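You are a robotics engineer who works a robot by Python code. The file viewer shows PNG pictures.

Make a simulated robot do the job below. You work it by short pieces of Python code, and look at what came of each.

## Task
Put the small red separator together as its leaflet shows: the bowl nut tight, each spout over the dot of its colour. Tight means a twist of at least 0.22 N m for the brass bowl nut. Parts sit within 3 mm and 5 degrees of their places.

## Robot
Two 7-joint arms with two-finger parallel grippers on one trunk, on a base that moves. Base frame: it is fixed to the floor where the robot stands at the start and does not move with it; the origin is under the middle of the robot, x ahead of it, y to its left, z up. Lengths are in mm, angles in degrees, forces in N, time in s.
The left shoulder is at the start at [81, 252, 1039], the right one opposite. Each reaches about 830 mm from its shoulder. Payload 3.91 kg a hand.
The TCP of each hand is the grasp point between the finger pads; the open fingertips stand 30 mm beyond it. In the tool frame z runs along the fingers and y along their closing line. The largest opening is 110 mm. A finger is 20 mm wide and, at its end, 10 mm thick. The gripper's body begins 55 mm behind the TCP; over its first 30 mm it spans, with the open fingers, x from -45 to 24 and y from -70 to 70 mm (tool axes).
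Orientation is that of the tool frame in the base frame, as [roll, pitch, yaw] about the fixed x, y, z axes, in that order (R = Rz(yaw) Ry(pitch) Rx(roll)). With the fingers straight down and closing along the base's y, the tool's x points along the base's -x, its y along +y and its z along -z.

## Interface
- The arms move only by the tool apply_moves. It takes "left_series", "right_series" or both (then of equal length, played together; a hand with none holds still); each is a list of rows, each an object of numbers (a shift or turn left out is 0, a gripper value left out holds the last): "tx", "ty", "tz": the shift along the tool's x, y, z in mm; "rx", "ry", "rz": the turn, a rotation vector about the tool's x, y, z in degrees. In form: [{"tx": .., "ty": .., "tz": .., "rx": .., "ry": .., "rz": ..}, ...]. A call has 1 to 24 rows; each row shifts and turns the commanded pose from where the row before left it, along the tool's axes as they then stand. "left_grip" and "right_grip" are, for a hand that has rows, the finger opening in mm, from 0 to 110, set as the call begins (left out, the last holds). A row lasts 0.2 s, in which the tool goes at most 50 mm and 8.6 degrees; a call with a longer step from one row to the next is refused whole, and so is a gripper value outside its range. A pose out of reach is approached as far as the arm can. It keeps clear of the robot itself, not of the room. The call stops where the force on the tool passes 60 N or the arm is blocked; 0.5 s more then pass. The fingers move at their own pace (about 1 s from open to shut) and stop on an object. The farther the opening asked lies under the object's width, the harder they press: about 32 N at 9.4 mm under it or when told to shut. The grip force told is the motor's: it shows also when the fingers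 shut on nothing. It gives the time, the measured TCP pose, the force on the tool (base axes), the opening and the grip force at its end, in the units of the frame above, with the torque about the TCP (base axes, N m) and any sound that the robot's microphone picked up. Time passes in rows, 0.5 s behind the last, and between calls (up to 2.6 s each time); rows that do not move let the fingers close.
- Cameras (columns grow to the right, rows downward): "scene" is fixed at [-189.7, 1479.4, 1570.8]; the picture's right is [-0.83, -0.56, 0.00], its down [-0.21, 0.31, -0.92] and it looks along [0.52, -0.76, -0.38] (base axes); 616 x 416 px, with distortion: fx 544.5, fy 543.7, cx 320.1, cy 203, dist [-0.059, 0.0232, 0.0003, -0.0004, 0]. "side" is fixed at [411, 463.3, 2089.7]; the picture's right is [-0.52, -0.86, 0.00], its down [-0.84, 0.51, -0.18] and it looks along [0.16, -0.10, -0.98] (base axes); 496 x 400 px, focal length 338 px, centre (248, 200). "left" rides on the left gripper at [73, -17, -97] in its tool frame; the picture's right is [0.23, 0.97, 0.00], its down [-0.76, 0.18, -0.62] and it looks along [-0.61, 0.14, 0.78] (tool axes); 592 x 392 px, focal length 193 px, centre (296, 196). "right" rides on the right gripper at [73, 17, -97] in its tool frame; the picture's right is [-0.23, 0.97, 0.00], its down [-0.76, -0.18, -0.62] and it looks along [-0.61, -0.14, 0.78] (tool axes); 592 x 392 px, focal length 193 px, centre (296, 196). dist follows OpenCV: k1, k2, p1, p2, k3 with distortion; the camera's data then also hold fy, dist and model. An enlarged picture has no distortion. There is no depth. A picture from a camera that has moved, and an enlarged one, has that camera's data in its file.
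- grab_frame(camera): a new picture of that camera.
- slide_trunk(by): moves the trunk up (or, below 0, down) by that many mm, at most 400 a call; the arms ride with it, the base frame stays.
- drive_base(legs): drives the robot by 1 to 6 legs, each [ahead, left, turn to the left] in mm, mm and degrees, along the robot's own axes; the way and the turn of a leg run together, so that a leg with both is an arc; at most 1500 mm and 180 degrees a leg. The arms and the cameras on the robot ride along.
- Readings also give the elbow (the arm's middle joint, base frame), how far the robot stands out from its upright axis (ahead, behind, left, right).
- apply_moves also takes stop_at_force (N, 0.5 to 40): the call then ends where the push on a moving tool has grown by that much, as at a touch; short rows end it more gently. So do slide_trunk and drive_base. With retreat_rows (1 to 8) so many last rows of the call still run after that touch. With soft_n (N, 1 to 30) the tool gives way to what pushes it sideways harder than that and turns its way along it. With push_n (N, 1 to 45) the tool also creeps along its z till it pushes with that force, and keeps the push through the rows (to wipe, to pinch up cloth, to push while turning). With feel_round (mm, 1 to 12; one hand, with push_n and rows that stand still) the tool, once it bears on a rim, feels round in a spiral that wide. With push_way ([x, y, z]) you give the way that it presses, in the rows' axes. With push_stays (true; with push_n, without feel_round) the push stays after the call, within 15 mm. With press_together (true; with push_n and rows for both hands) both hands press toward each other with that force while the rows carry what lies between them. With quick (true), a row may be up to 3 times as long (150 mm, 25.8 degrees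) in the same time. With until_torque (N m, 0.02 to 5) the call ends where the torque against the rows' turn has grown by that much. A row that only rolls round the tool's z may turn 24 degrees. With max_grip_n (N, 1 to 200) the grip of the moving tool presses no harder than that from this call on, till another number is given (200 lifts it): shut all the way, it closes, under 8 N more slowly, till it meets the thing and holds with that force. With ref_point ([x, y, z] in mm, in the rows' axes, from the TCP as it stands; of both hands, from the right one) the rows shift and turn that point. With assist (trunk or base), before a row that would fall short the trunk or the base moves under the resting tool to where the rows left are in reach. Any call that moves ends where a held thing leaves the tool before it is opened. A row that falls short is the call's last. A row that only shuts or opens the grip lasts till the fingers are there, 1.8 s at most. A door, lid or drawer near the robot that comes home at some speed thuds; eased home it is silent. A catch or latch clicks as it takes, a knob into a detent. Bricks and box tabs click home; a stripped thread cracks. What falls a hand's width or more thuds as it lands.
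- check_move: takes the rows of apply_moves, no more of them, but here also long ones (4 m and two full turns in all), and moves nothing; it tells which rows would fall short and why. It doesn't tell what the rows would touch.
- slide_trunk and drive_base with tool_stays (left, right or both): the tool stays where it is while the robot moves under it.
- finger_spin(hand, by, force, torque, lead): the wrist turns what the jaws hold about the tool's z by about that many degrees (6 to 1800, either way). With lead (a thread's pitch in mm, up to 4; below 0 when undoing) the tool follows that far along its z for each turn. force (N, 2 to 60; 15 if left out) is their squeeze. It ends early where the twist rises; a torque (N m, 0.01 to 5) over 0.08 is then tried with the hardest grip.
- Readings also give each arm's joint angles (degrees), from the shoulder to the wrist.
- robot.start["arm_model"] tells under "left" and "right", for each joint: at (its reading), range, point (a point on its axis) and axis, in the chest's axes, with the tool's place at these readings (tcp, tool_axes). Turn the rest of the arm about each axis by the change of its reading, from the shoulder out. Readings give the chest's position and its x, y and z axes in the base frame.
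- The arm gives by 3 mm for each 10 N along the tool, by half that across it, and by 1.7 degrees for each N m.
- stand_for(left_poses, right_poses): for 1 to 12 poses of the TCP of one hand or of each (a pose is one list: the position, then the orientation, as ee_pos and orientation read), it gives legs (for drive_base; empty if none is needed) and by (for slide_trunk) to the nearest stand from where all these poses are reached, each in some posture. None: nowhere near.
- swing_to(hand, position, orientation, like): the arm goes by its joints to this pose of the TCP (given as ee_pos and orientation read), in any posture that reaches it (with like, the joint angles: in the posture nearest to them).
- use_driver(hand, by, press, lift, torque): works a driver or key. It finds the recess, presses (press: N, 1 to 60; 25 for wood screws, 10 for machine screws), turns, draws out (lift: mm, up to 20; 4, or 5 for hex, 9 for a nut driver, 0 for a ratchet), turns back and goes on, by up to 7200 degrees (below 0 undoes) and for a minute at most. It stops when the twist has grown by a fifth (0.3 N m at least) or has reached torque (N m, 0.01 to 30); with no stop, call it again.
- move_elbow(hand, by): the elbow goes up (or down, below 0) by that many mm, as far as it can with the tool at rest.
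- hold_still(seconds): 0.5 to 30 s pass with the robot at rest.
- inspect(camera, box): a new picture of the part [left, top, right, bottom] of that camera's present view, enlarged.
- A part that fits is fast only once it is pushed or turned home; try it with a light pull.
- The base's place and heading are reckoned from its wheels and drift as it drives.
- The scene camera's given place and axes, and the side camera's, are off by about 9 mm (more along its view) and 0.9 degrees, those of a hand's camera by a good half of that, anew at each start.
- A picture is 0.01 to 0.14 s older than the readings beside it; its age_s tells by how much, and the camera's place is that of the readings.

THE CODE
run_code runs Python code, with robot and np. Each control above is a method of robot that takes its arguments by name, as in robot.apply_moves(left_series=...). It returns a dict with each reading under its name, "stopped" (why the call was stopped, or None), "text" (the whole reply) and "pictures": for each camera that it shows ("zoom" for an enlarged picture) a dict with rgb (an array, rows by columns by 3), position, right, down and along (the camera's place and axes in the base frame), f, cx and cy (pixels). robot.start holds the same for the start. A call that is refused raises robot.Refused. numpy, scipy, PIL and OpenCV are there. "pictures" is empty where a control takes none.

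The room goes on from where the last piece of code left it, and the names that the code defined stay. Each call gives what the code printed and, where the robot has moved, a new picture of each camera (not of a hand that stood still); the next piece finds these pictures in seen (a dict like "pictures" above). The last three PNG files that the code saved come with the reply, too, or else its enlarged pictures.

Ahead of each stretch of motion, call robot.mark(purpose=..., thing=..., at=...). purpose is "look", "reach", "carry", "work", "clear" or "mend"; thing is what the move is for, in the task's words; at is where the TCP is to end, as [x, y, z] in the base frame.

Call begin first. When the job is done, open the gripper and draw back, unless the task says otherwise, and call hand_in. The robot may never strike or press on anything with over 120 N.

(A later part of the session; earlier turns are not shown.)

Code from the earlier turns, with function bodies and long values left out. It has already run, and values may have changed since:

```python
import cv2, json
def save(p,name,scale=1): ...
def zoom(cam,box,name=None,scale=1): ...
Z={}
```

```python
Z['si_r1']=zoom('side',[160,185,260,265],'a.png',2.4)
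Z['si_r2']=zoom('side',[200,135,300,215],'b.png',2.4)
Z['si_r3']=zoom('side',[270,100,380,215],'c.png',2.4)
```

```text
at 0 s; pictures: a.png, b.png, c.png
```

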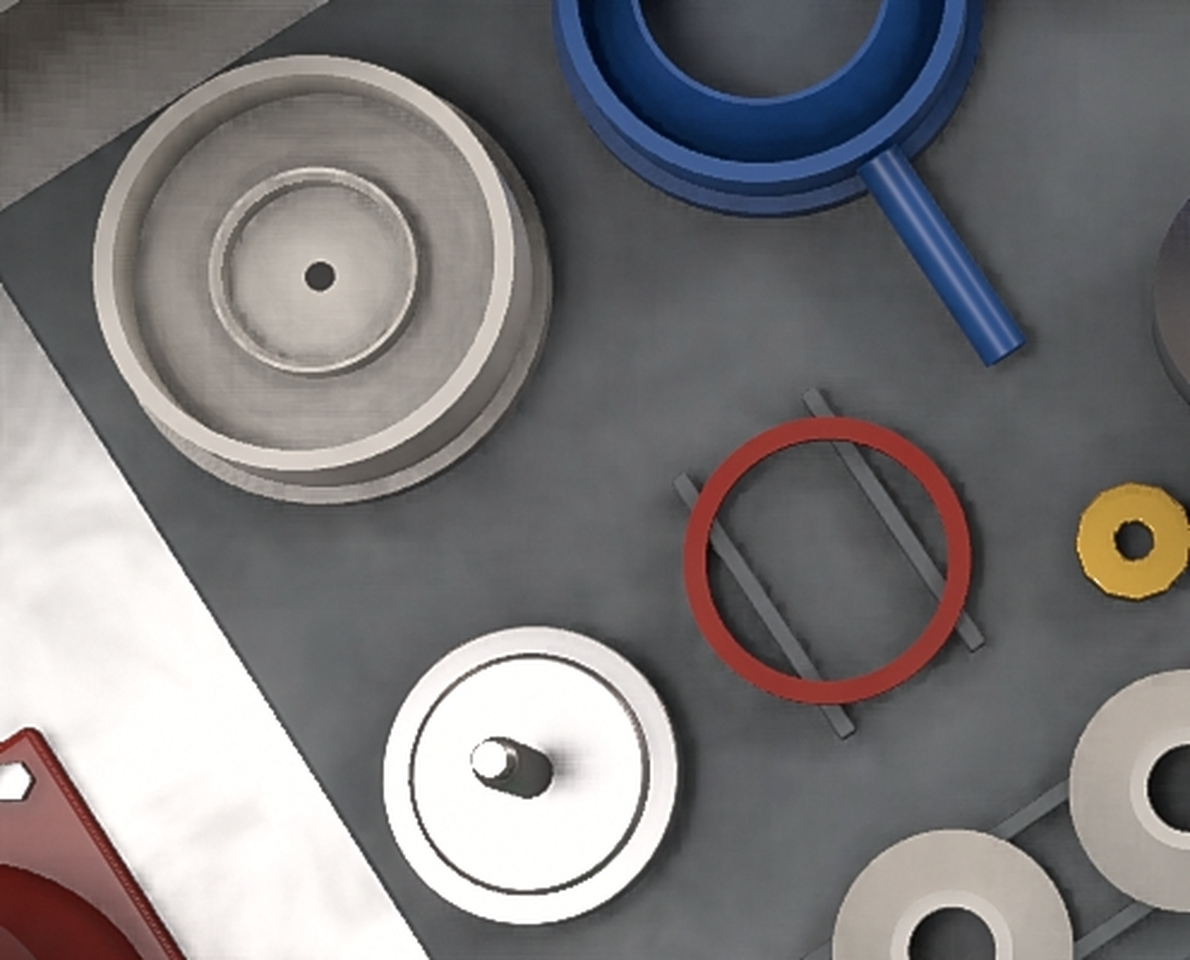

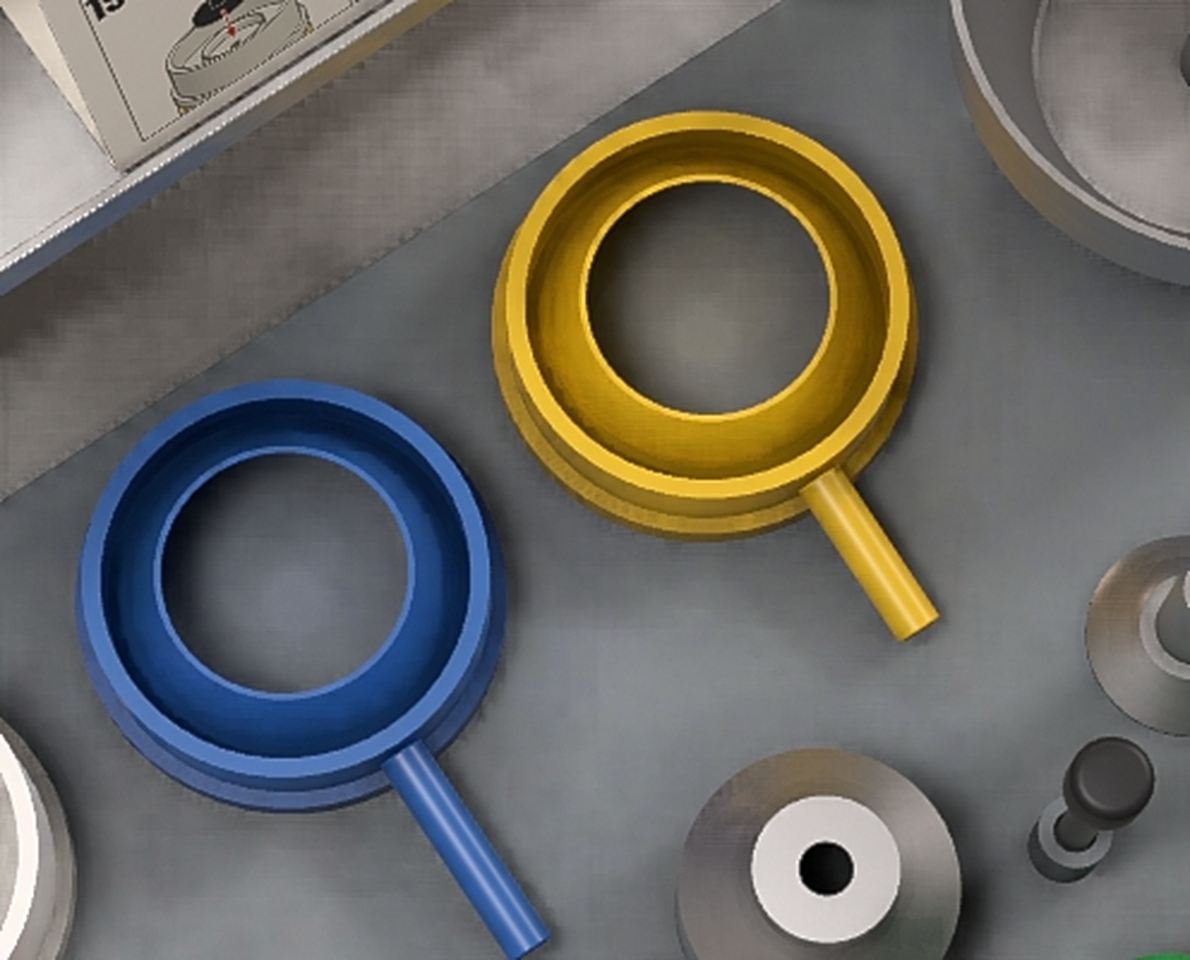

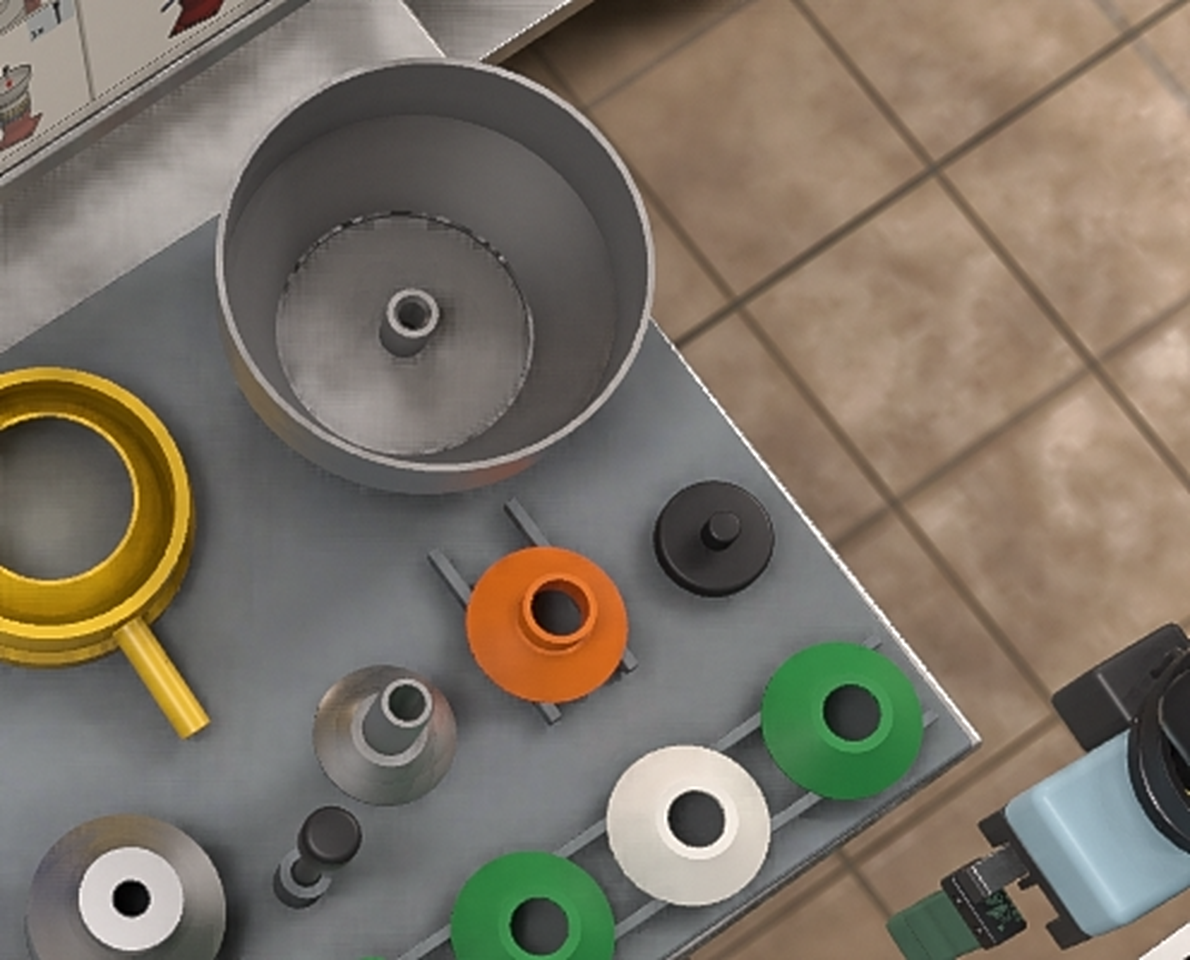

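```python
Z['L0a']=zoom('left',[280,130,460,270],'a.png',2)
Z['L0b']=zoom('left',[60,90,290,260],'b.png',2)
Z['R0a']=zoom('right',[230,20,592,260],'c.png',2)
for c in ['scene','side','left','right']:
    print(c,{k:v for k,v in robot.start['pictures'][c].items() if k!='rgb'})
for k in Z: print(k,{kk:v for kk,v in Z[k].items() if kk in('f','cx','cy')},Z[k]['rgb'].shape)
```

```text
scene {'position': array([-189.7, 1479.4, 1570.8]), 'right': array([-0.8261, -0.5635,  0.    ]), 'down': array([-0.2145,  0.3145, -0.9247]), 'along': array([ 0.5211, -0.7639, -0.3807]), 'f': 544.5, 'cx': 320.1, 'cy': 203.0, 'fy': 543.7, 'dist': array([-0.059 ,  0.0232,  0.0003, -0.0004,  0.    ]), 'model': 'radial', 'age_s': 0.078}
side {'position': array([ 411. ,  463.3, 2089.7]), 'right': array([-0.5175, -0.8557,  0.    ]), 'down': array([-0.8411,  0.5087, -0.1836]), 'along': array([ 0.1571, -0.095 , -0.983 ]), 'f': 338.5, 'cx': 248.0, 'cy': 200.0, 'age_s': 0.085}
left {'position': array([ 221. ,  372.8, 1259.1]), 'right': array([-0.2293,  0.9734, -0.0038]), 'down': array([0.7599, 0.1815, 0.6242]), 'along': array([ 0.6082,  0.1403, -0.7813]), 'f': 192.9, 'cx': 296.0, 'cy': 196.0, 'age_s': 0.07}
right {'position': array([ 294.6,   71.4, 1280.4]), 'right': array([0.2393, 0.971 , 0.0037]), 'down': array([ 0.7655, -0.191 ,  0.6144]), 'along': array([ 0.5973, -0.1442, -0.789 ]), 'f': 192.9, 'cx': 296.0, 'cy': 196.0, 'age_s': 0.081}
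sc_house {'f': 1756.6, 'cx': 601.3, 'cy': -210.2} (417, 616, 3)
si_house {'f': 1692.6, 'cx': 698.0, 'cy': -190.0} (400, 496, 3)
sc_mid {'f': 3009.9, 'cx': 391.5, 'cy': -260.5} (417, 616, 3)
sc_r1 {'f': 3016.8, 'cx': 30.6, 'cy': 44.3} (417, 616, 3)
sc_r2 {'f': 3009.9, 'cx': 669.1, 'cy': -122.0} (417, 616, 3)
sc_r3 {'f': 3020.2, 'cx': 253.0, 'cy': 183.3} (417, 616, 3)
si_r1 {'f': 1679.0, 'cx': 436.5, 'cy': 76.0} (400, 496, 3)
si_r2 {'f': 1679.0, 'cx': 238.1, 'cy': 324.0} (400, 496, 3)
si_r3 {'f': 1177.4, 'cx': -19.8, 'cy': 347.8} (400, 496, 3)
L0a {'f': 540.1, 'cx': 88.8, 'cy': 184.8} (392, 592, 3)
L0b {'f': 444.8, 'cx': 575.0, 'cy': 244.4} (392, 592, 3)
R0a {'f': 315.1, 'cx': 108.5, 'cy': 287.5} (392, 592, 3)
at 0 s; pictures: a.png, b.png, c.png
```

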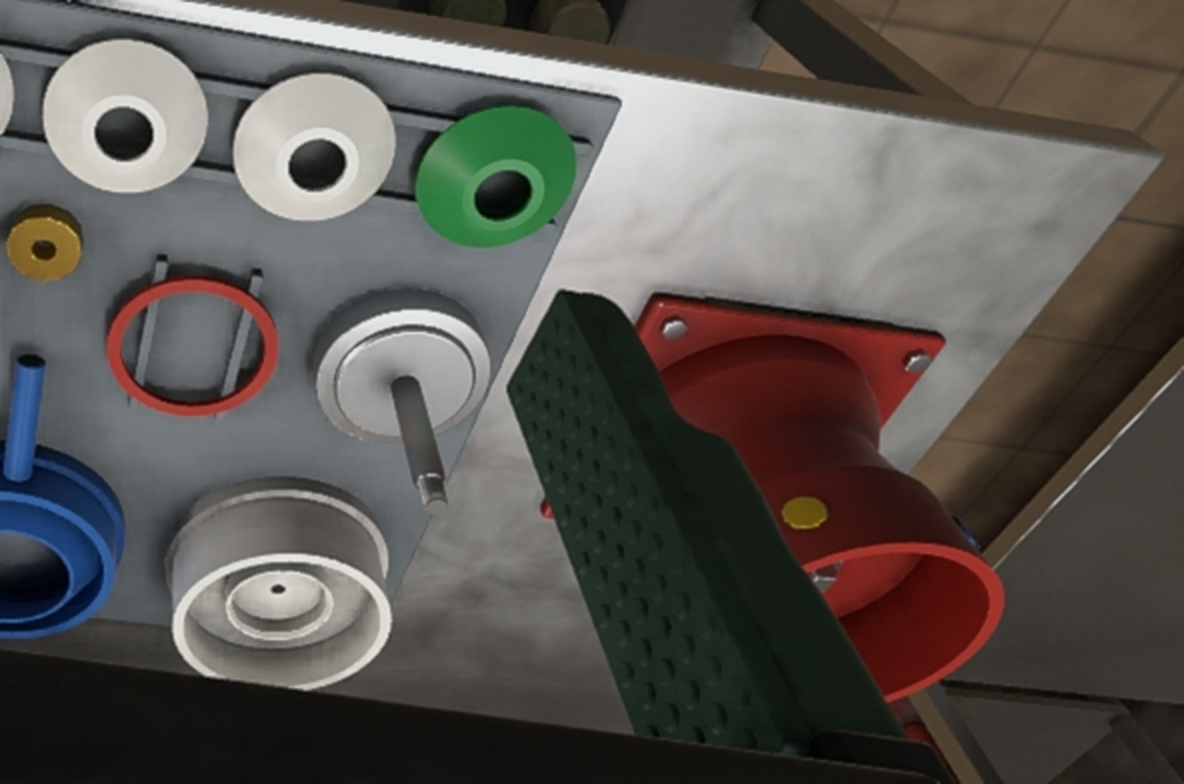

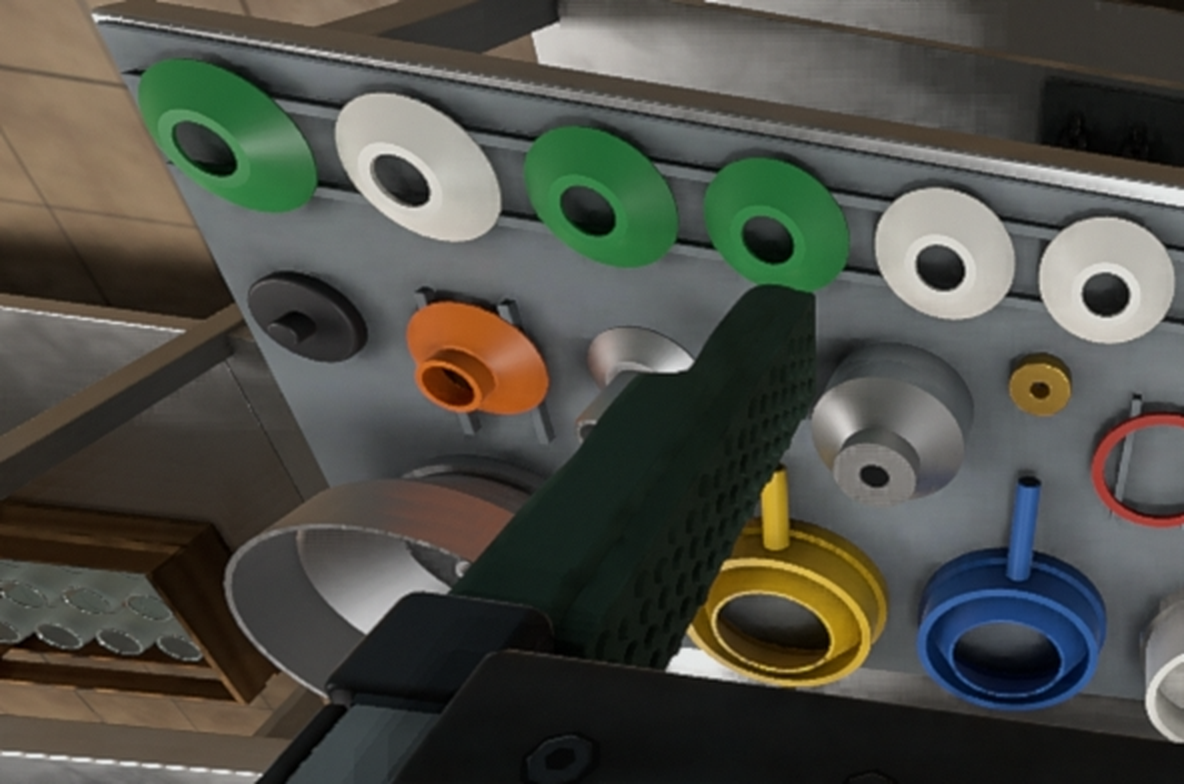

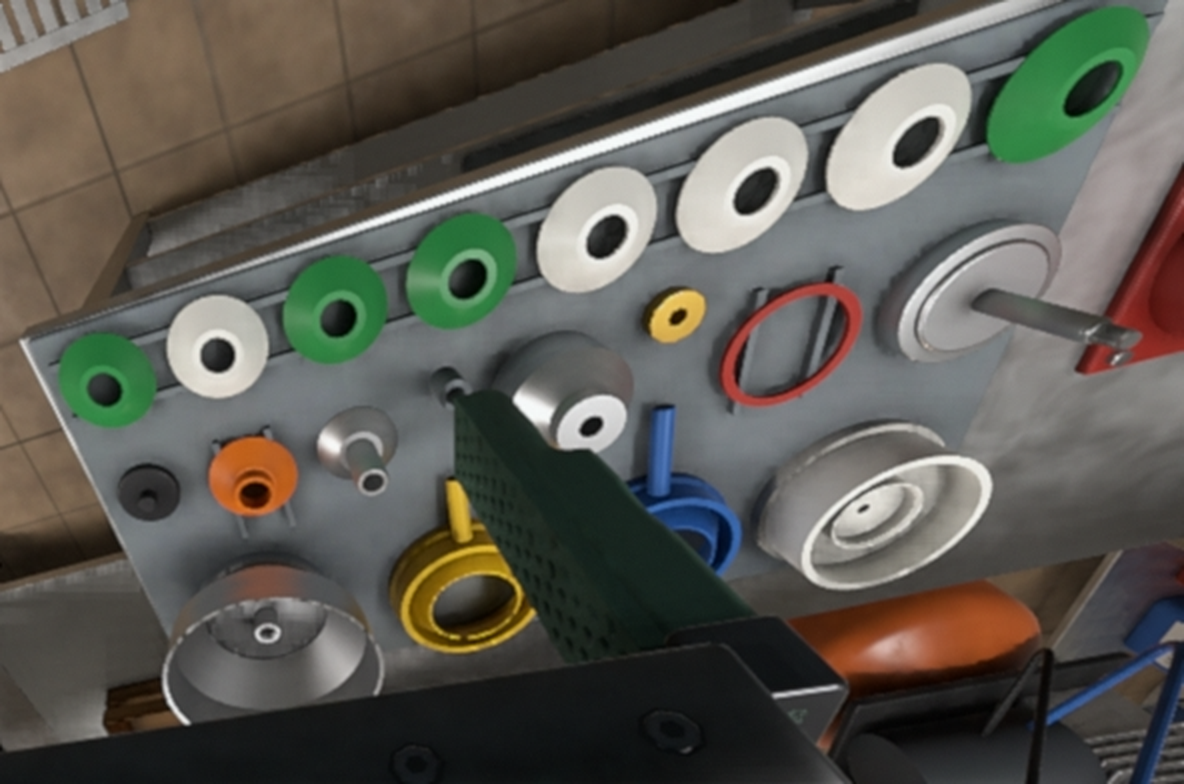

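```python
from scipy.spatial.transform import Rotation as Rot
from scipy.optimize import least_squares
np.set_printoptions(precision=2,suppress=True,linewidth=160)
Z['sc_all']=zoom('scene',[160,170,450,400]); Z['si_all']=zoom('side',[110,90,390,330])
obs0={
 'si_all':(2.4,dict(G1=(473,753),W1=(554,698),W2=(634,643),W3=(714,589),G2=(792,536),G3=(869,484),W4=(943,432),G4=(1017,381),nut=(616,560),hood=(673,470),spin=(401,635),dist=(804,377),orange=(877,331),flo=(957,292),plug=(767,440),nip=(807,190),cham=(342,471),bFR=(320,768),bFL=(189,858),bBR=(238,641),peg=(181,751))),
 'sc_all':(2,dict(G1=(690,522),W1=(756,459),W2=(817,401),W3=(871,349),G2=(920,302),G3=(966,258),W4=(1008,217),G4=(1047,180),nut=(749,370),hood=(763,247),spin=(545,354),orange=(891,174),flo=(942,155),plug=(844,167),cham=(385,377),bFL=(346,745),bFR=(491,611),peg=(316,494))),
 'L0a':(2,dict(W2=(124,133),W1=(317,164),G1=(503,195),nut=(44,250),spin=(434,500),cham=(278,589),bFR=(675,329),bFL=(919,364))),
 'L0b':(2,dict(G4=(204,148),W4=(400,181),G3=(588,210),G2=(768,239),W3=(940,267),W2=(1106,294),nut=(1040,390),hood=(874,475),orange=(447,385),flo=(281,332))),
 'R0a':(2,dict(G4=(103,389),W4=(217,355),G3=(339,318),G2=(467,279),W3=(607,236),W2=(757,191),W1=(918,141),G1=(1092,89),nut=(678,316),hood=(591,426),dist=(372,482),orange=(254,491),cham=(863,509),nip=(267,632),spin=(1130,341))),
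}
camof=lambda k:{'si':'side','sc':'scene','L0':'left','R0':'right'}[k[:2]]
def camR(p): 
    M=np.array([p['right'],p['down'],p['along']]).T
    u,s,vt=np.linalg.svd(M); return u@vt
def corr(p,d):  # d: shift in cam frame (3), rotvec deg in cam frame (3)
    R=camR(p); return np.array(p['position'])+R@d[:3], R@Rot.from_rotvec(np.radians(d[3:6])).as_matrix()
def proj(p,d,X):
    c,R=corr(p,d); q=(np.atleast_2d(X)-c)@R
    return np.stack([p['f']*q[:,0]/q[:,2]+p['cx'],p['f']*q[:,1]/q[:,2]+p['cy']],1)
names=sorted({n for k in obs0 for n in obs0[k][1]}-{'bBR'})
cams=['scene','side','left','right']
def res(x):
    r=[]
    for k,(s,o) in obs0.items():
        d=x[6*cams.index(camof(k)):][:6]
        for n,uv in o.items():
            if n in names:
                X=x[24+3*names.index(n):][:3]
                r+=list((proj(Z[k],d,X)[0]-np.array(uv)/s)/0.5)
    for i,c in enumerate(cams):
        sg=np.array([5,5,8,.5,.5,.5]) if i<2 else np.array([3,3,3,.3,.3,.3])
        r+=list(x[6*i:6*i+6]/sg)
    zs=[x[24+3*names.index(n)+2] for n in ['G1','G2','G3','G4','W1','W2','W3','W4']]
    r+=list((np.array(zs)-np.mean(zs))/0.5)
    return np.array(r)
x0=np.r_[np.zeros(24),np.tile([500,300,800],len(names))]
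s=least_squares(res,x0,loss='soft_l1')
print(s.x[:24].reshape(4,6)); print(np.sqrt(np.mean(s.fun**2)))
P0={n:s.x[24+3*i:27+3*i] for i,n in enumerate(names)}
for n in names: print(n,P0[n])
D={c:s.x[6*i:6*i+6] for i,c in enumerate(cams)}
```

```text
[[-1.33  3.24  7.39 -0.63 -0.41  0.18]
 [-0.95 -1.12 -4.37  0.34  0.05 -0.09]
 [ 0.04 -2.94 -7.51  0.27  0.02  0.38]
 [ 1.24  1.71  1.74 -0.13  0.14  0.04]]
0.6102781404685379
G1 [424.67 576.73 812.95]
G2 [442.95 216.98 812.66]
G3 [447.29 127.21 812.96]
G4 [456.65 -53.33 812.9 ]
W1 [428.93 487.11 812.82]
W2 [433.57 397.17 813.02]
W3 [438.07 307.06 812.95]
W4 [452.39  36.85 813.03]
bFL [478.65 849.92 796.49]
bFR [487.41 707.57 796.76]
cham [717.35 552.19 815.19]
dist [562.47 132.85 853.48]
flo [562.17 -54.16 811.92]
hood [549.41 287.59 861.46]
nip [723.55  20.7  826.8 ]
nut [510.   370.95 801.86]
orange [566.71  40.26 826.9 ]
peg [555.3  783.46 901.15]
plug [523.51 206.81 907.55]
spin [544.46 572.99 900.92]
at 0 s; pictures: 024_zoom.png, 025_zoom.png
```

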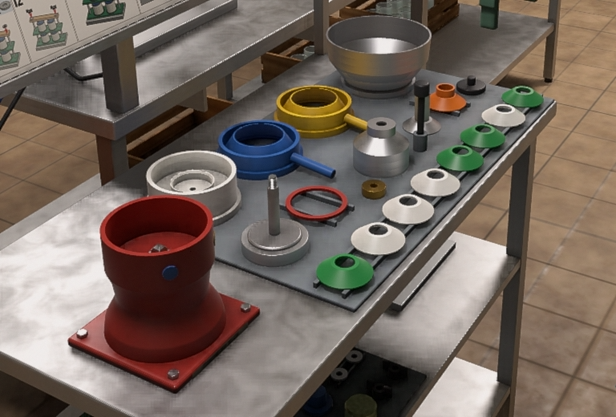

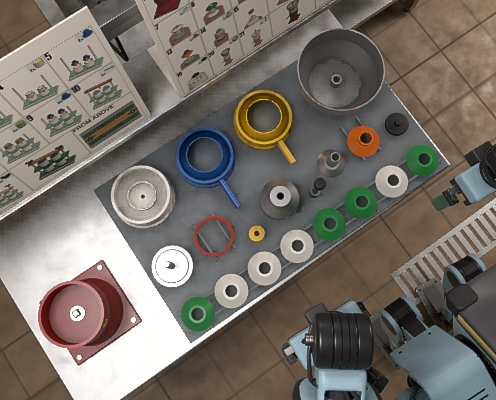

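```python
import os,glob
def mosaic(cam,box,k=6):
    p0=robot.start['pictures'][cam]; H,W=p0['rgb'].shape[:2]
    f=p0['f']*k; l,t,r,b=box
    cx=(p0['cx']-l)*k; cy=(p0['cy']-t)*k
    out=np.zeros((int((b-t)*k),int((r-l)*k),3),np.float32); wt=np.zeros(out.shape[:2],np.float32)
    tw,th=W/k,H/k
    nx=int(np.ceil(max((r-l)-tw,0)/(tw*0.88)))+1; ny=int(np.ceil(max((b-t)-th,0)/(th*0.88)))+1
    for x in (np.linspace(l,r-tw,nx) if nx>1 else [(l+r-tw)/2]):
        for y in (np.linspace(t,b-th,ny) if ny>1 else [(t+b-th)/2]):
            x=min(max(x,0),W-tw); y=min(max(y,0),H-th)
            z=zoom(cam,[round(x),round(y),round(x+tw),round(y+th)])
            s=f/z['f']
            # pixel centres at +0.5
            M=np.array([[s,0,cx-0.5-(z['cx']-0.5)*s],[0,s,cy-0.5-(z['cy']-0.5)*s]])
            h,w=z['rgb'].shape[:2]
            wm=np.minimum(np.minimum(np.arange(h)+1,h-np.arange(h))[:,None],np.minimum(np.arange(w)+1,w-np.arange(w))[None,:]).astype(np.float32)
            wm=np.clip(wm-2,0,None)**2
            im=cv2.warpAffine(z['rgb'].astype(np.float32),M,out.shape[1::-1],flags=cv2.INTER_CUBIC,borderMode=cv2.BORDER_REPLICATE)
            ww=cv2.warpAffine(wm,M,out.shape[1::-1])
            out+=im*ww[...,None]; wt+=ww
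    rgb=np.clip(out/np.maximum(wt,1e-6)[...,None],0,255).astype(np.uint8)
    return dict(rgb=rgb,f=f,cx=cx,cy=cy,position=z['position'],right=z['right'],down=z['down'],along=z['along'],cam=cam)
M0={}
M0['scene']=mosaic('scene',[160,170,450,400])
M0['side']=mosaic('side',[110,95,385,325])
M0['left']=mosaic('left',[60,85,460,265],4)
M0['right']=mosaic('right',[235,15,592,255],4)
save(M0['scene'],'a.png'); save(M0['side'],'b.png'); save(M0['right'],'c.png')
```

```text
at 0 s; pictures: a.png, b.png, c.png
```

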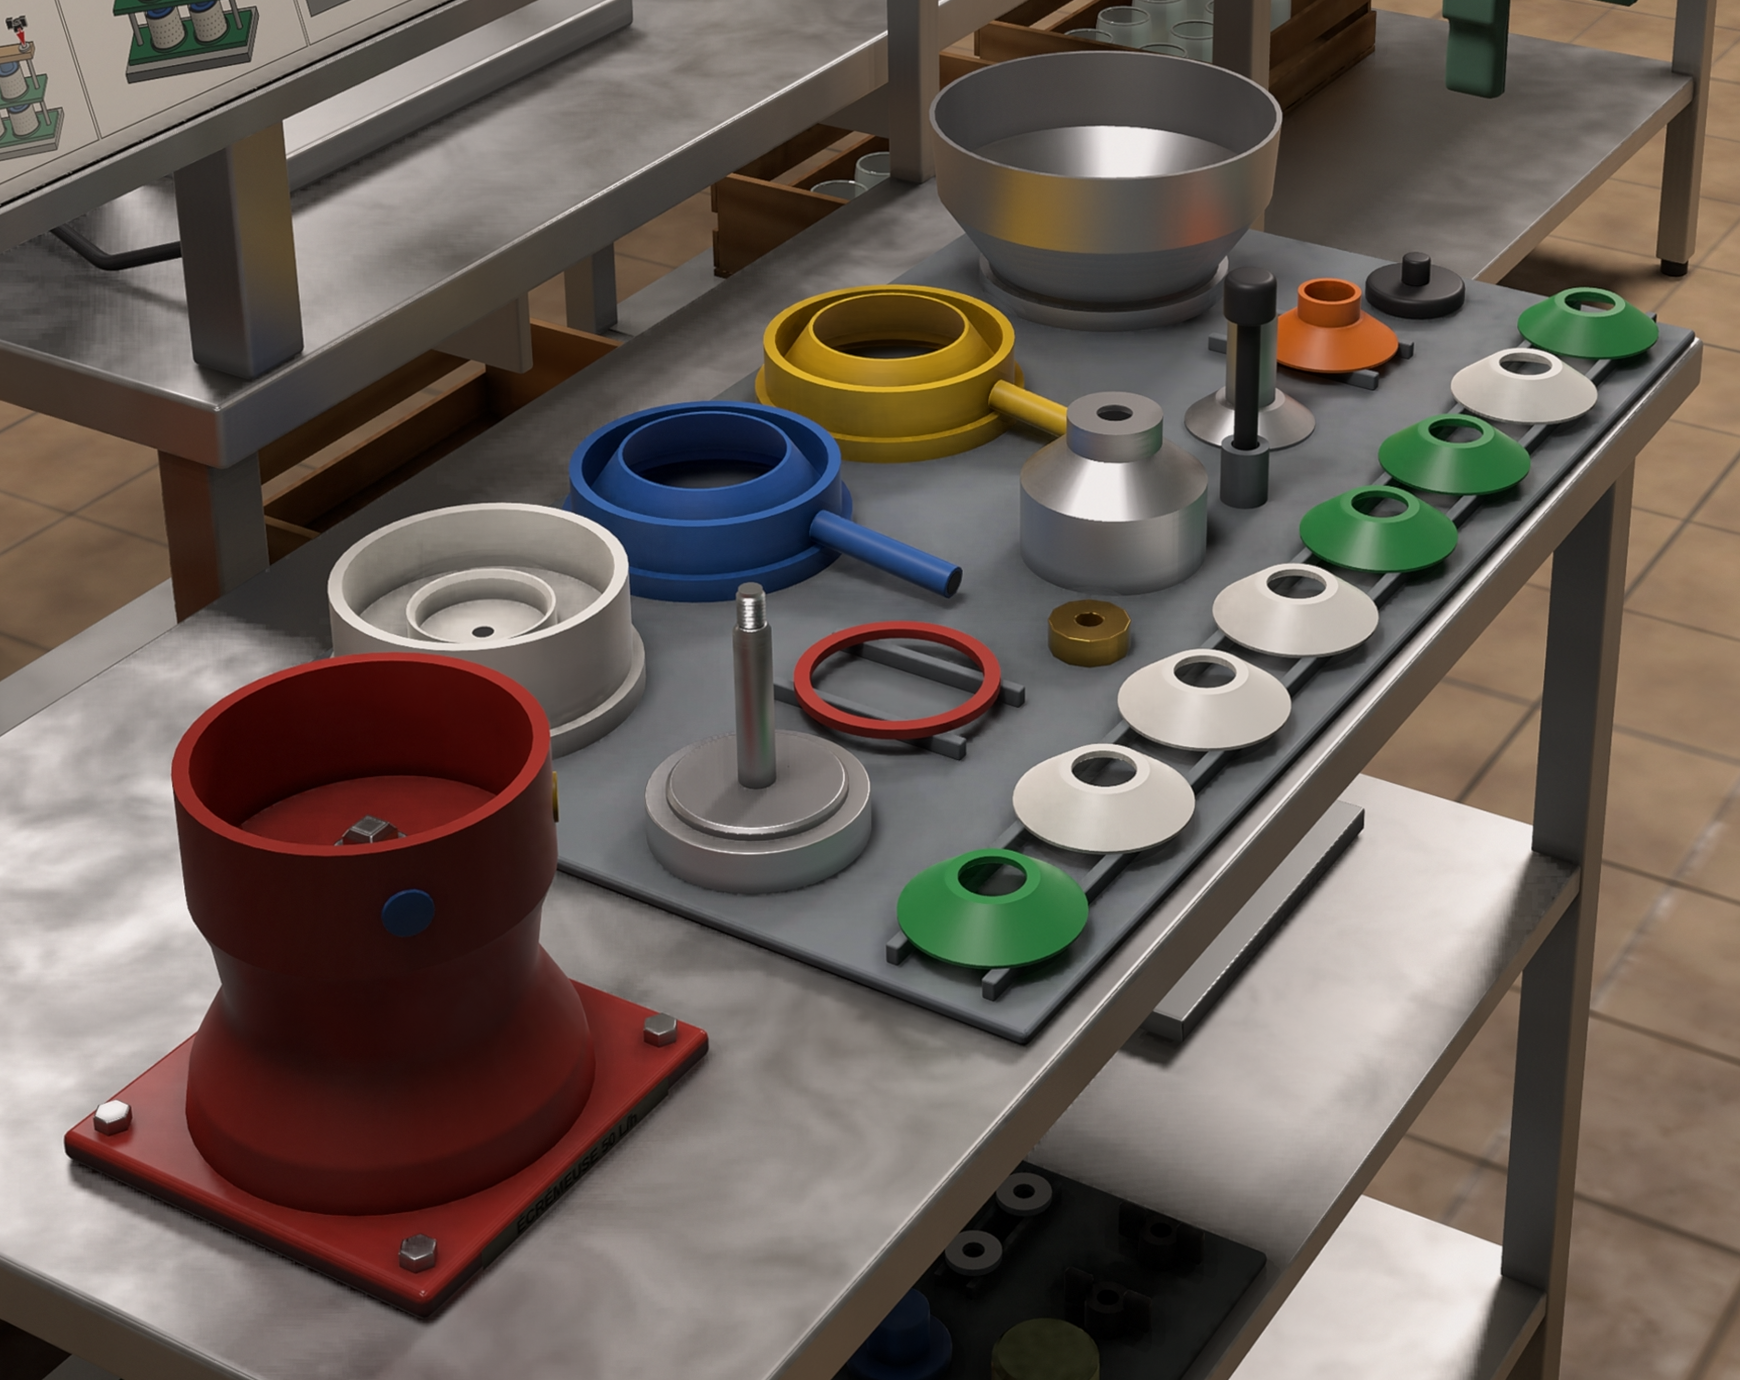

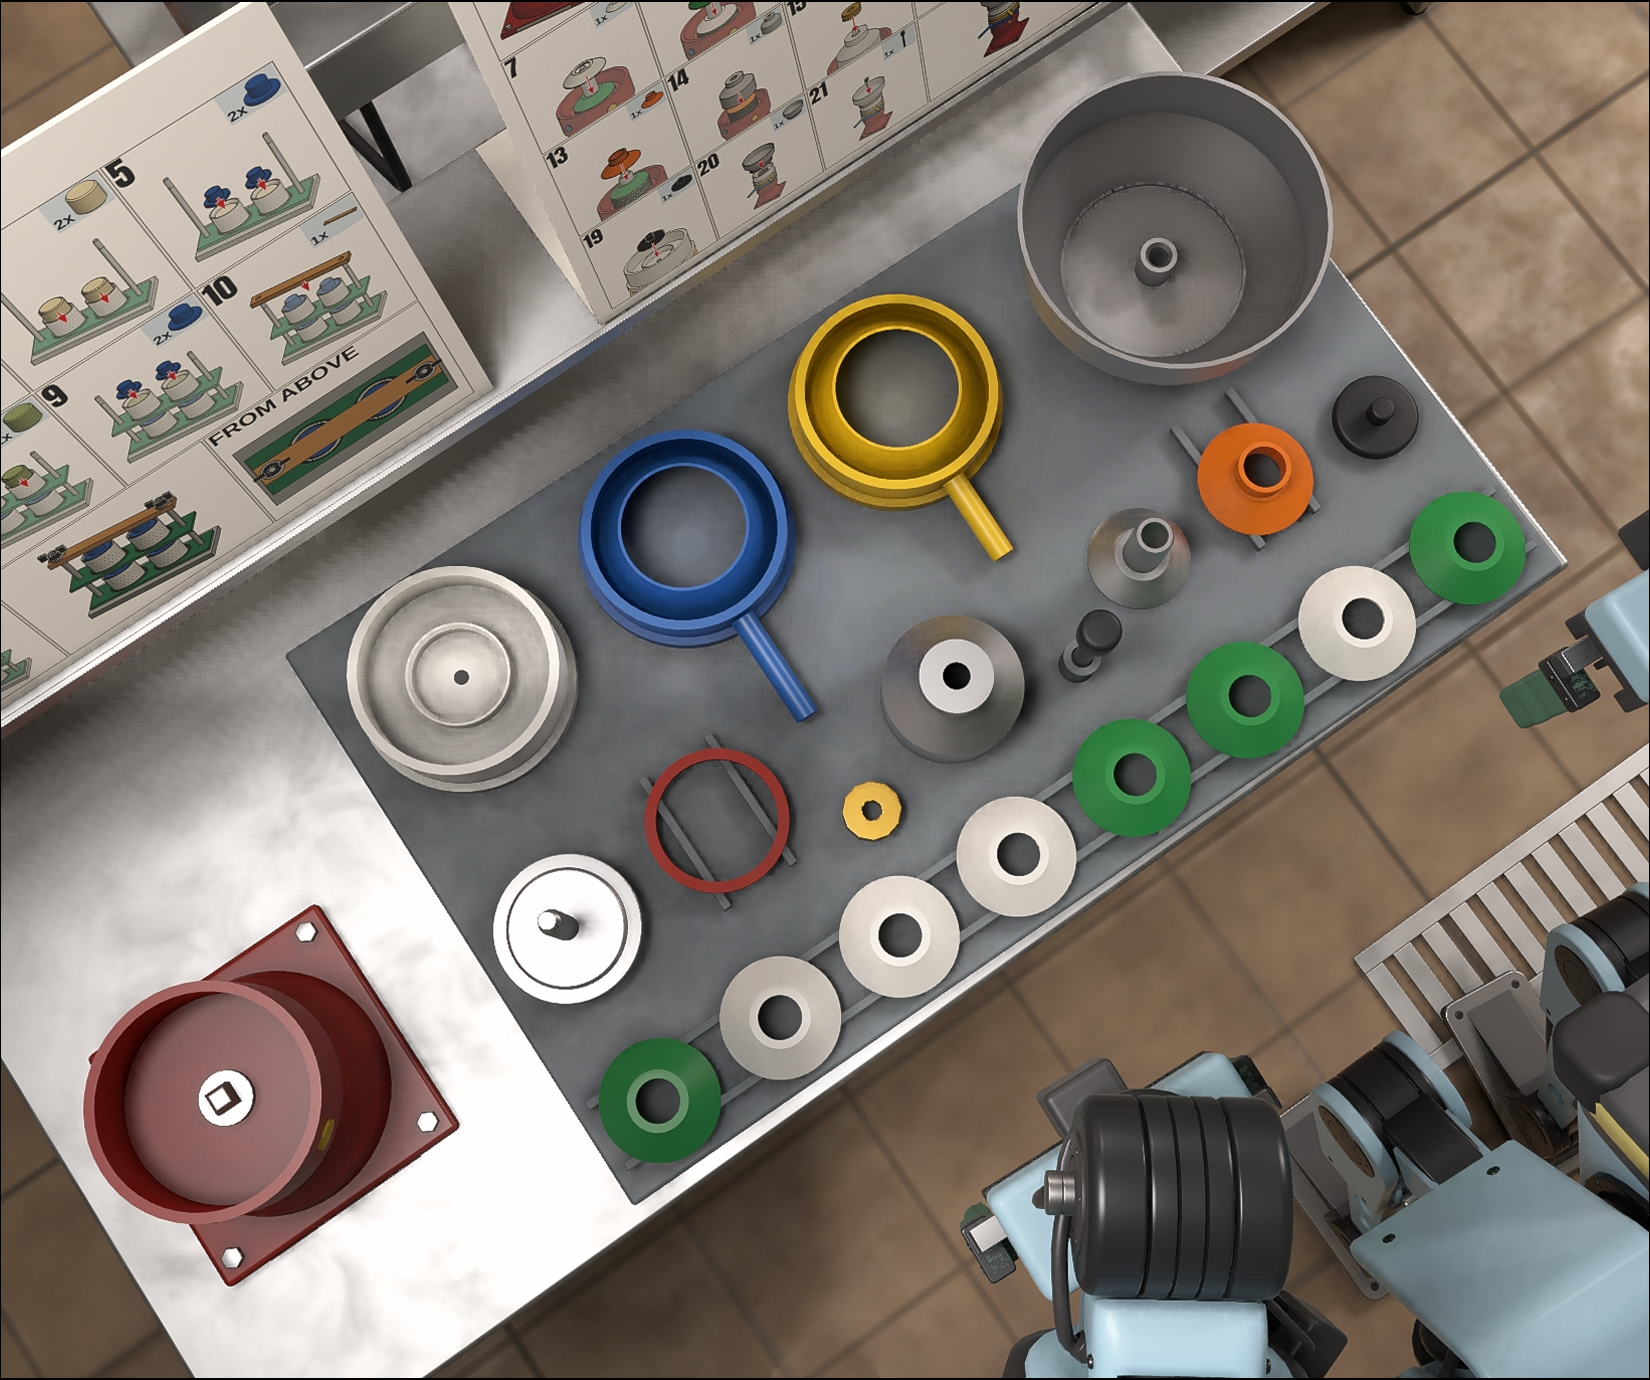

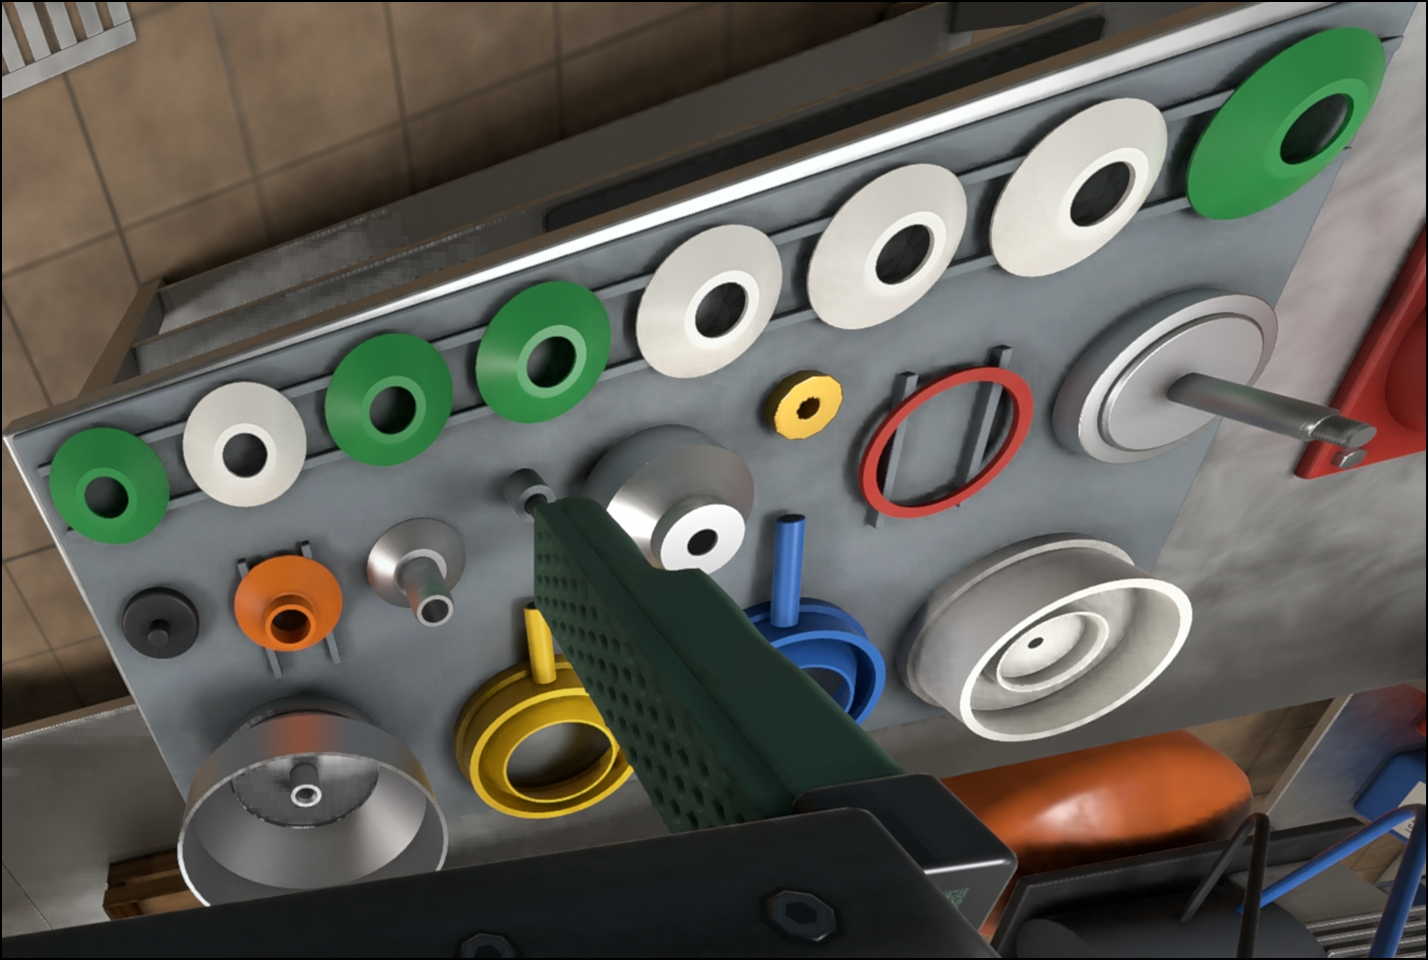

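```python
def rays(p,d,uv):
    c,R=corr(p,d); uv=np.atleast_2d(np.array(uv,float))
    v=np.c_[(uv[:,0]-p['cx'])/p['f'],(uv[:,1]-p['cy'])/p['f'],np.ones(len(uv))]@R.T
    return c,v
def onz(p,d,uv,z):
    c,v=rays(p,d,uv); return c+v*((z-c[2])/v[:,2])[:,None]
def circ(c,n=72,a=None):
    a=np.linspace(0,2*np.pi,n,endpoint=False) if a is None else a
    return np.c_[c[0]+c[3]*np.cos(a),c[1]+c[3]*np.sin(a),np.full(len(a),c[2])]
def ext(p,d,c):
    u=proj(p,d,circ(c,360)); return np.array([u[:,0].min(),u[:,0].max(),u[:,1].min(),u[:,1].max()])
N=np.nan
def fit_ext(ob,init,xy=None):
    def r(x):
        c=x if xy is None else np.r_[xy,x]
        o=np.concatenate([ext(M0[k],D[k],c)-np.array(e,float) for k,e in ob.items()])
        return o[~np.isnan(o)]
    s=least_squares(r,init if xy is None else init[2:],diff_step=1e-4)
    return (s.x if xy is None else np.r_[xy,s.x]),np.abs(s.fun).max()
C={}
def F(n,ob,xy=None,init=[550,300,820,40]):
    c,e=fit_ext(ob,np.array(init,float),None if xy is None else C[xy][:2]); C[n]=c; print(n,c,'err %.1f'%e)
F('h_out',dict(scene=(171,551,653,856),side=(84,323,981,1224)))
F('h_in',dict(scene=(189,534,663,842),side=(95,311,992,1212)))
F('h_floor',dict(scene=(N,N,775,N),side=(125,N,N,1205)),'h_out')
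F('h_boss',dict(side=(199,253,1070,1126),scene=(N,N,821,N)),'h_out')
F('b_sh',dict(scene=(645,871,N,853),side=(493,642,854,1003)))
F('b_step',dict(scene=(667,849,729,832),side=(507,628,868,988)))
F('b_bot',dict(scene=(646,871,N,893)),'b_step')
F('b_top',dict(scene=(739,762,583,595)),'b_step')
F('b_thr',dict(scene=(733,770,N,631)),'b_step')
F('b_foot',dict(scene=(739,777,N,788)),'b_step')
F('ring_o',dict(scene=(794,1001,621,730),side=(644,790,748,893)))
F('ring_i',dict(scene=(810,986,629,719),side=(656,778,760,881)))
F('ring_b',dict(scene=(794,1001,N,739)),'ring_o')
F('G1_rim',dict(scene=(897,1088,N,966),side=(598,721,1038,1163)))
F('G1_hole',dict(scene=(958,1027,855,896),side=(636,680,1079,1122)))
F('G1_top',dict(scene=(947,1039,849,904),side=(628,688,1070,1131)))
F('W1_rim',dict(scene=(1013,1195,N,851),side=(720,841,956,1080)))
F('W1_hole',dict(scene=(1072,1136,750,787),side=(758,802,996,1040)))
F('hood_top',dict(scene=(1066,1162,391,435),side=(919,994,639,713)))
F('hood_hole',dict(scene=(1096,1132,405,421),side=(943,970,662,689)))
F('hood_neckb',dict(scene=(1066,1162,N,462)),'hood_top')
F('hood_sh',dict(scene=(1020,1208,N,521),side=(882,1025,615,N)),'hood_top')
F('hood_b',dict(scene=(1020,1207,N,593)),'hood_top')
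F('nut',dict(scene=(1049,1131,600,641),side=(843,902,782,840)))
F('nut_b',dict(scene=(1049,1131,N,666)),'nut')
F('or_top',dict(scene=(1298,1362,277,304),side=(1238,1286,441,490)))
F('or_hole',dict(scene=(1305,1355,280,300),side=(1243,1281,446,485)))
F('or_neckb',dict(scene=(1298,1361,N,326)),'or_top')
F('or_rim',dict(scene=(N,1398,N,371),side=(1198,1313,423,535)),'or_top')
F('di_rim',dict(scene=(1185,1315,N,449),side=(1087,1192,508,608)))
F('di_top',dict(side=(1136,1173,517,553),right=(417,454,594,627)))
F('di_hole',dict(side=(1141,1168,522,548),right=(422,449,598,623)))
F('fl_disc',dict(scene=(1366,1465,N,305),side=(1332,1419,376,456)))
F('fl_top',dict(scene=(1402,1431,252,265),side=(1368,1394,397,422)))
F('pl_top',dict(scene=(1223,1277,266,294),side=(1079,1122,610,650)))
F('pl_kb',dict(scene=(1223,1276,N,325)),'pl_top')
F('pl_hold',dict(scene=(1221,1269,N,458)),'pl_top')
F('pl_holdb',dict(scene=(1220,1267,N,507)),'pl_top')
F('bl_o',dict(scene=(569,841,401,527),side=(582,786,430,631)))
F('bl_i',dict(scene=(582,828,405,519),side=(592,777,440,620)))
F('bl_c',dict(scene=(619,791,410,490),side=(619,750,462,591)))
F('bl_skirt',dict(scene=(N,852,N,580)),'bl_o')
F('bl_b',dict(scene=(N,852,N,602)),'bl_o')
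F('ye_o',dict(scene=(763,1015,284,393),side=(797,999,294,488)))
F('ye_c',dict(scene=(810,969,292,360),side=(833,963,326,450)))
F('ch_o',dict(scene=(328,630,503,650),side=(347,558,566,775)))
F('ch_i',dict(scene=(342,616,509,640),side=(357,548,576,764)))
F('ch_ro',dict(scene=(406,557,568,N),side=(405,511,622,726)))
F('ch_ri',dict(scene=(415,549,577,N),side=(411,505,628,720)),'ch_ro')
F('ch_hole',dict(scene=(472,494,626,637),side=(453,469,670,685)))
F('ta_o',dict(scene=(929,1282,50,179),side=(1018,1333,71,368)))
F('ta_nip',dict(side=(1141,1176,238,273),right=(291,321,783,806)))
F('ta_niph',dict(side=(1148,1169,246,266),right=(297,315,787,801)))
F('ta_b',dict(scene=(979,1229,N,331)),'ta_o')
F('ta_fl',dict(side=(1061,1245,184,N)),'ta_o')
```

```text
h_out [553.83 783.27 933.81  66.19] err 1.4
h_in [553.87 783.2  934.24  59.78] err 2.8
h_floor [553.83 783.27 883.95  60.17] err 0.4
h_boss [553.83 783.27 892.82  15.75] err 2.4
b_sh [545.02 572.96 806.52  46.79] err 0.9
b_step [544.98 572.65 810.88  37.82] err 1.3
b_bot [544.98 572.65 787.38  47.1 ] err 1.6
b_top [544.98 572.65 901.64   4.7 ] err 1.5
b_thr [544.98 572.65 886.49   7.54] err 1.6
b_foot [544.98 572.65 811.82   7.9 ] err 0.5
ring_o [555.79 458.2  800.41  46.25] err 0.8
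ring_i [555.57 458.21 801.03  38.87] err 1.0
ring_b [555.79 458.2  795.83  46.2 ] err 0.5
G1_rim [424.17 577.28 797.41  38.02] err 0.6
G1_hole [424.38 576.87 812.55  13.53] err 1.2
G1_top [424.27 576.81 812.17  18.35] err 0.5
W1_rim [428.74 487.03 797.56  38.09] err 0.7
W1_hole [428.7  487.22 812.65  13.5 ] err 1.0
hood_top [549.82 287.32 860.8   23.03] err 1.2
hood_hole [549.99 287.11 860.53   8.47] err 1.2
hood_neckb [549.82 287.32 846.36  22.97] err 0.5
hood_sh [549.82 287.32 826.87  45.13] err 1.5
hood_b [549.82 287.32 788.36  45.39] err 0.4
nut [509.83 370.47 800.4   18.7 ] err 1.0
nut_b [509.83 370.47 787.53  18.86] err 0.4
or_top [567.73  40.03 826.36  16.55] err 2.6
or_hole [567.67  40.15 826.7   12.99] err 2.1
or_neckb [567.73  40.03 813.17  17.03] err 1.4
or_rim [567.73  40.03 796.77  38.2 ] err 2.4
di_rim [562.51 131.87 788.56  34.09] err 1.4
di_top [561.59 133.14 856.49  11.59] err 0.5
di_hole [561.57 133.15 856.44   8.51] err 0.9
fl_disc [561.76 -52.95 796.46  28.07] err 1.5
fl_top [561.55 -52.03 812.73   8.39] err 0.7
pl_top [523.86 205.6  906.17  13.  ] err 3.0
pl_kb [523.86 205.6  888.02  12.91] err 0.1
pl_hold [523.86 205.6  814.93  11.9 ] err 0.4
pl_holdb [523.86 205.6  787.42  11.73] err 0.3
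bl_o [725.3  381.82 824.18  66.07] err 1.6
bl_i [725.33 381.61 824.9   59.65] err 1.5
bl_c [725.7  380.94 830.55  42.03] err 1.4
bl_skirt [725.3  381.82 798.48  70.74] err 0.0
bl_b [725.3  381.82 786.46  70.51] err 0.0
ye_o [734.49 215.23 823.46  66.22] err 1.8
ye_c [733.97 215.61 830.42  41.98] err 1.3
ch_o [716.78 551.87 844.54  66.2 ] err 0.8
ch_i [716.86 551.77 845.2   59.8 ] err 1.3
ch_ro [716.97 551.64 828.13  33.44] err 0.6
ch_ri [716.97 551.64 825.76  29.66] err 0.5
ch_hole [717.   552.06 814.77   4.92] err 0.7
ta_o [724.14  19.55 889.62  99.11] err 1.4
ta_nip [722.41  21.2  829.3   11.95] err 0.9
ta_niph [722.21  21.25 828.86   7.08] err 0.9
ta_b [724.14  19.55 786.74  71.92] err 0.3
ta_fl [724.14  19.55 799.45  61.51] err 1.7
at 0 s; pictures: none, as the robot has not moved
```

```python
print('tray corners',onz(M0['side'],D['side'],[(637,1204),(1567,563),(287,657)],787.5))
print('table edge',onz(M0['side'],D['side'],[(424,1378),(1000,969),(1567,570),(0,1060),(193,1378)],784.5))
def pose(x,y,z,yaw=180): return [x,y,z,180,0,yaw]
allp=[pose(554,783,935),pose(554,783,1220),pose(545,573,880),pose(424,577,820,90),pose(457,-53,820,90),pose(562,-53,825),pose(722,20,835),pose(668,215,830,90),pose(660,382,830,90),pose(650,552,850,90)]
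for h in ['left','right']:
    try:
        r=robot.stand_for(**{h+'_poses':allp}); print(h,r['text'])
    except Exception as e: print(h,e)
try:
    r=robot.stand_for(left_poses=[allp[i] for i in (0,1,2,3,9)],right_poses=[allp[i] for i in (0,1,4,5,6,7,8)]); print('both',r['text'])
except Exception as e: print(e)
zoom('side',[300,180,496,400],'a.png',2); zoom('scene',[380,200,616,416],'b.png',2); zoom('scene',[0,30,400,300],'c.png',2)
```

```text
tray corners [[ 376.96  621.67  787.5 ]
 [ 413.64 -108.33  787.5 ]
 [ 793.8   644.5   787.5 ]]
table edge [[ 355.14  785.46  784.5 ]
 [ 382.61  351.89  784.5 ]
 [ 409.76 -106.91  784.5 ]
 [ 660.26  922.06  784.5 ]
 [ 428.27  906.68  784.5 ]]
left legs: [[75.0, 150.0, 0.0], [0.0, 0.0, -30.0]]
by: 100.0
right legs: [[75.0, 375.0, 0.0], [0.0, 0.0, 60.0]]
by: 100.0
both legs: None
by: None
at 0 s; pictures: scene, side, a.png, b.png, c.png
```

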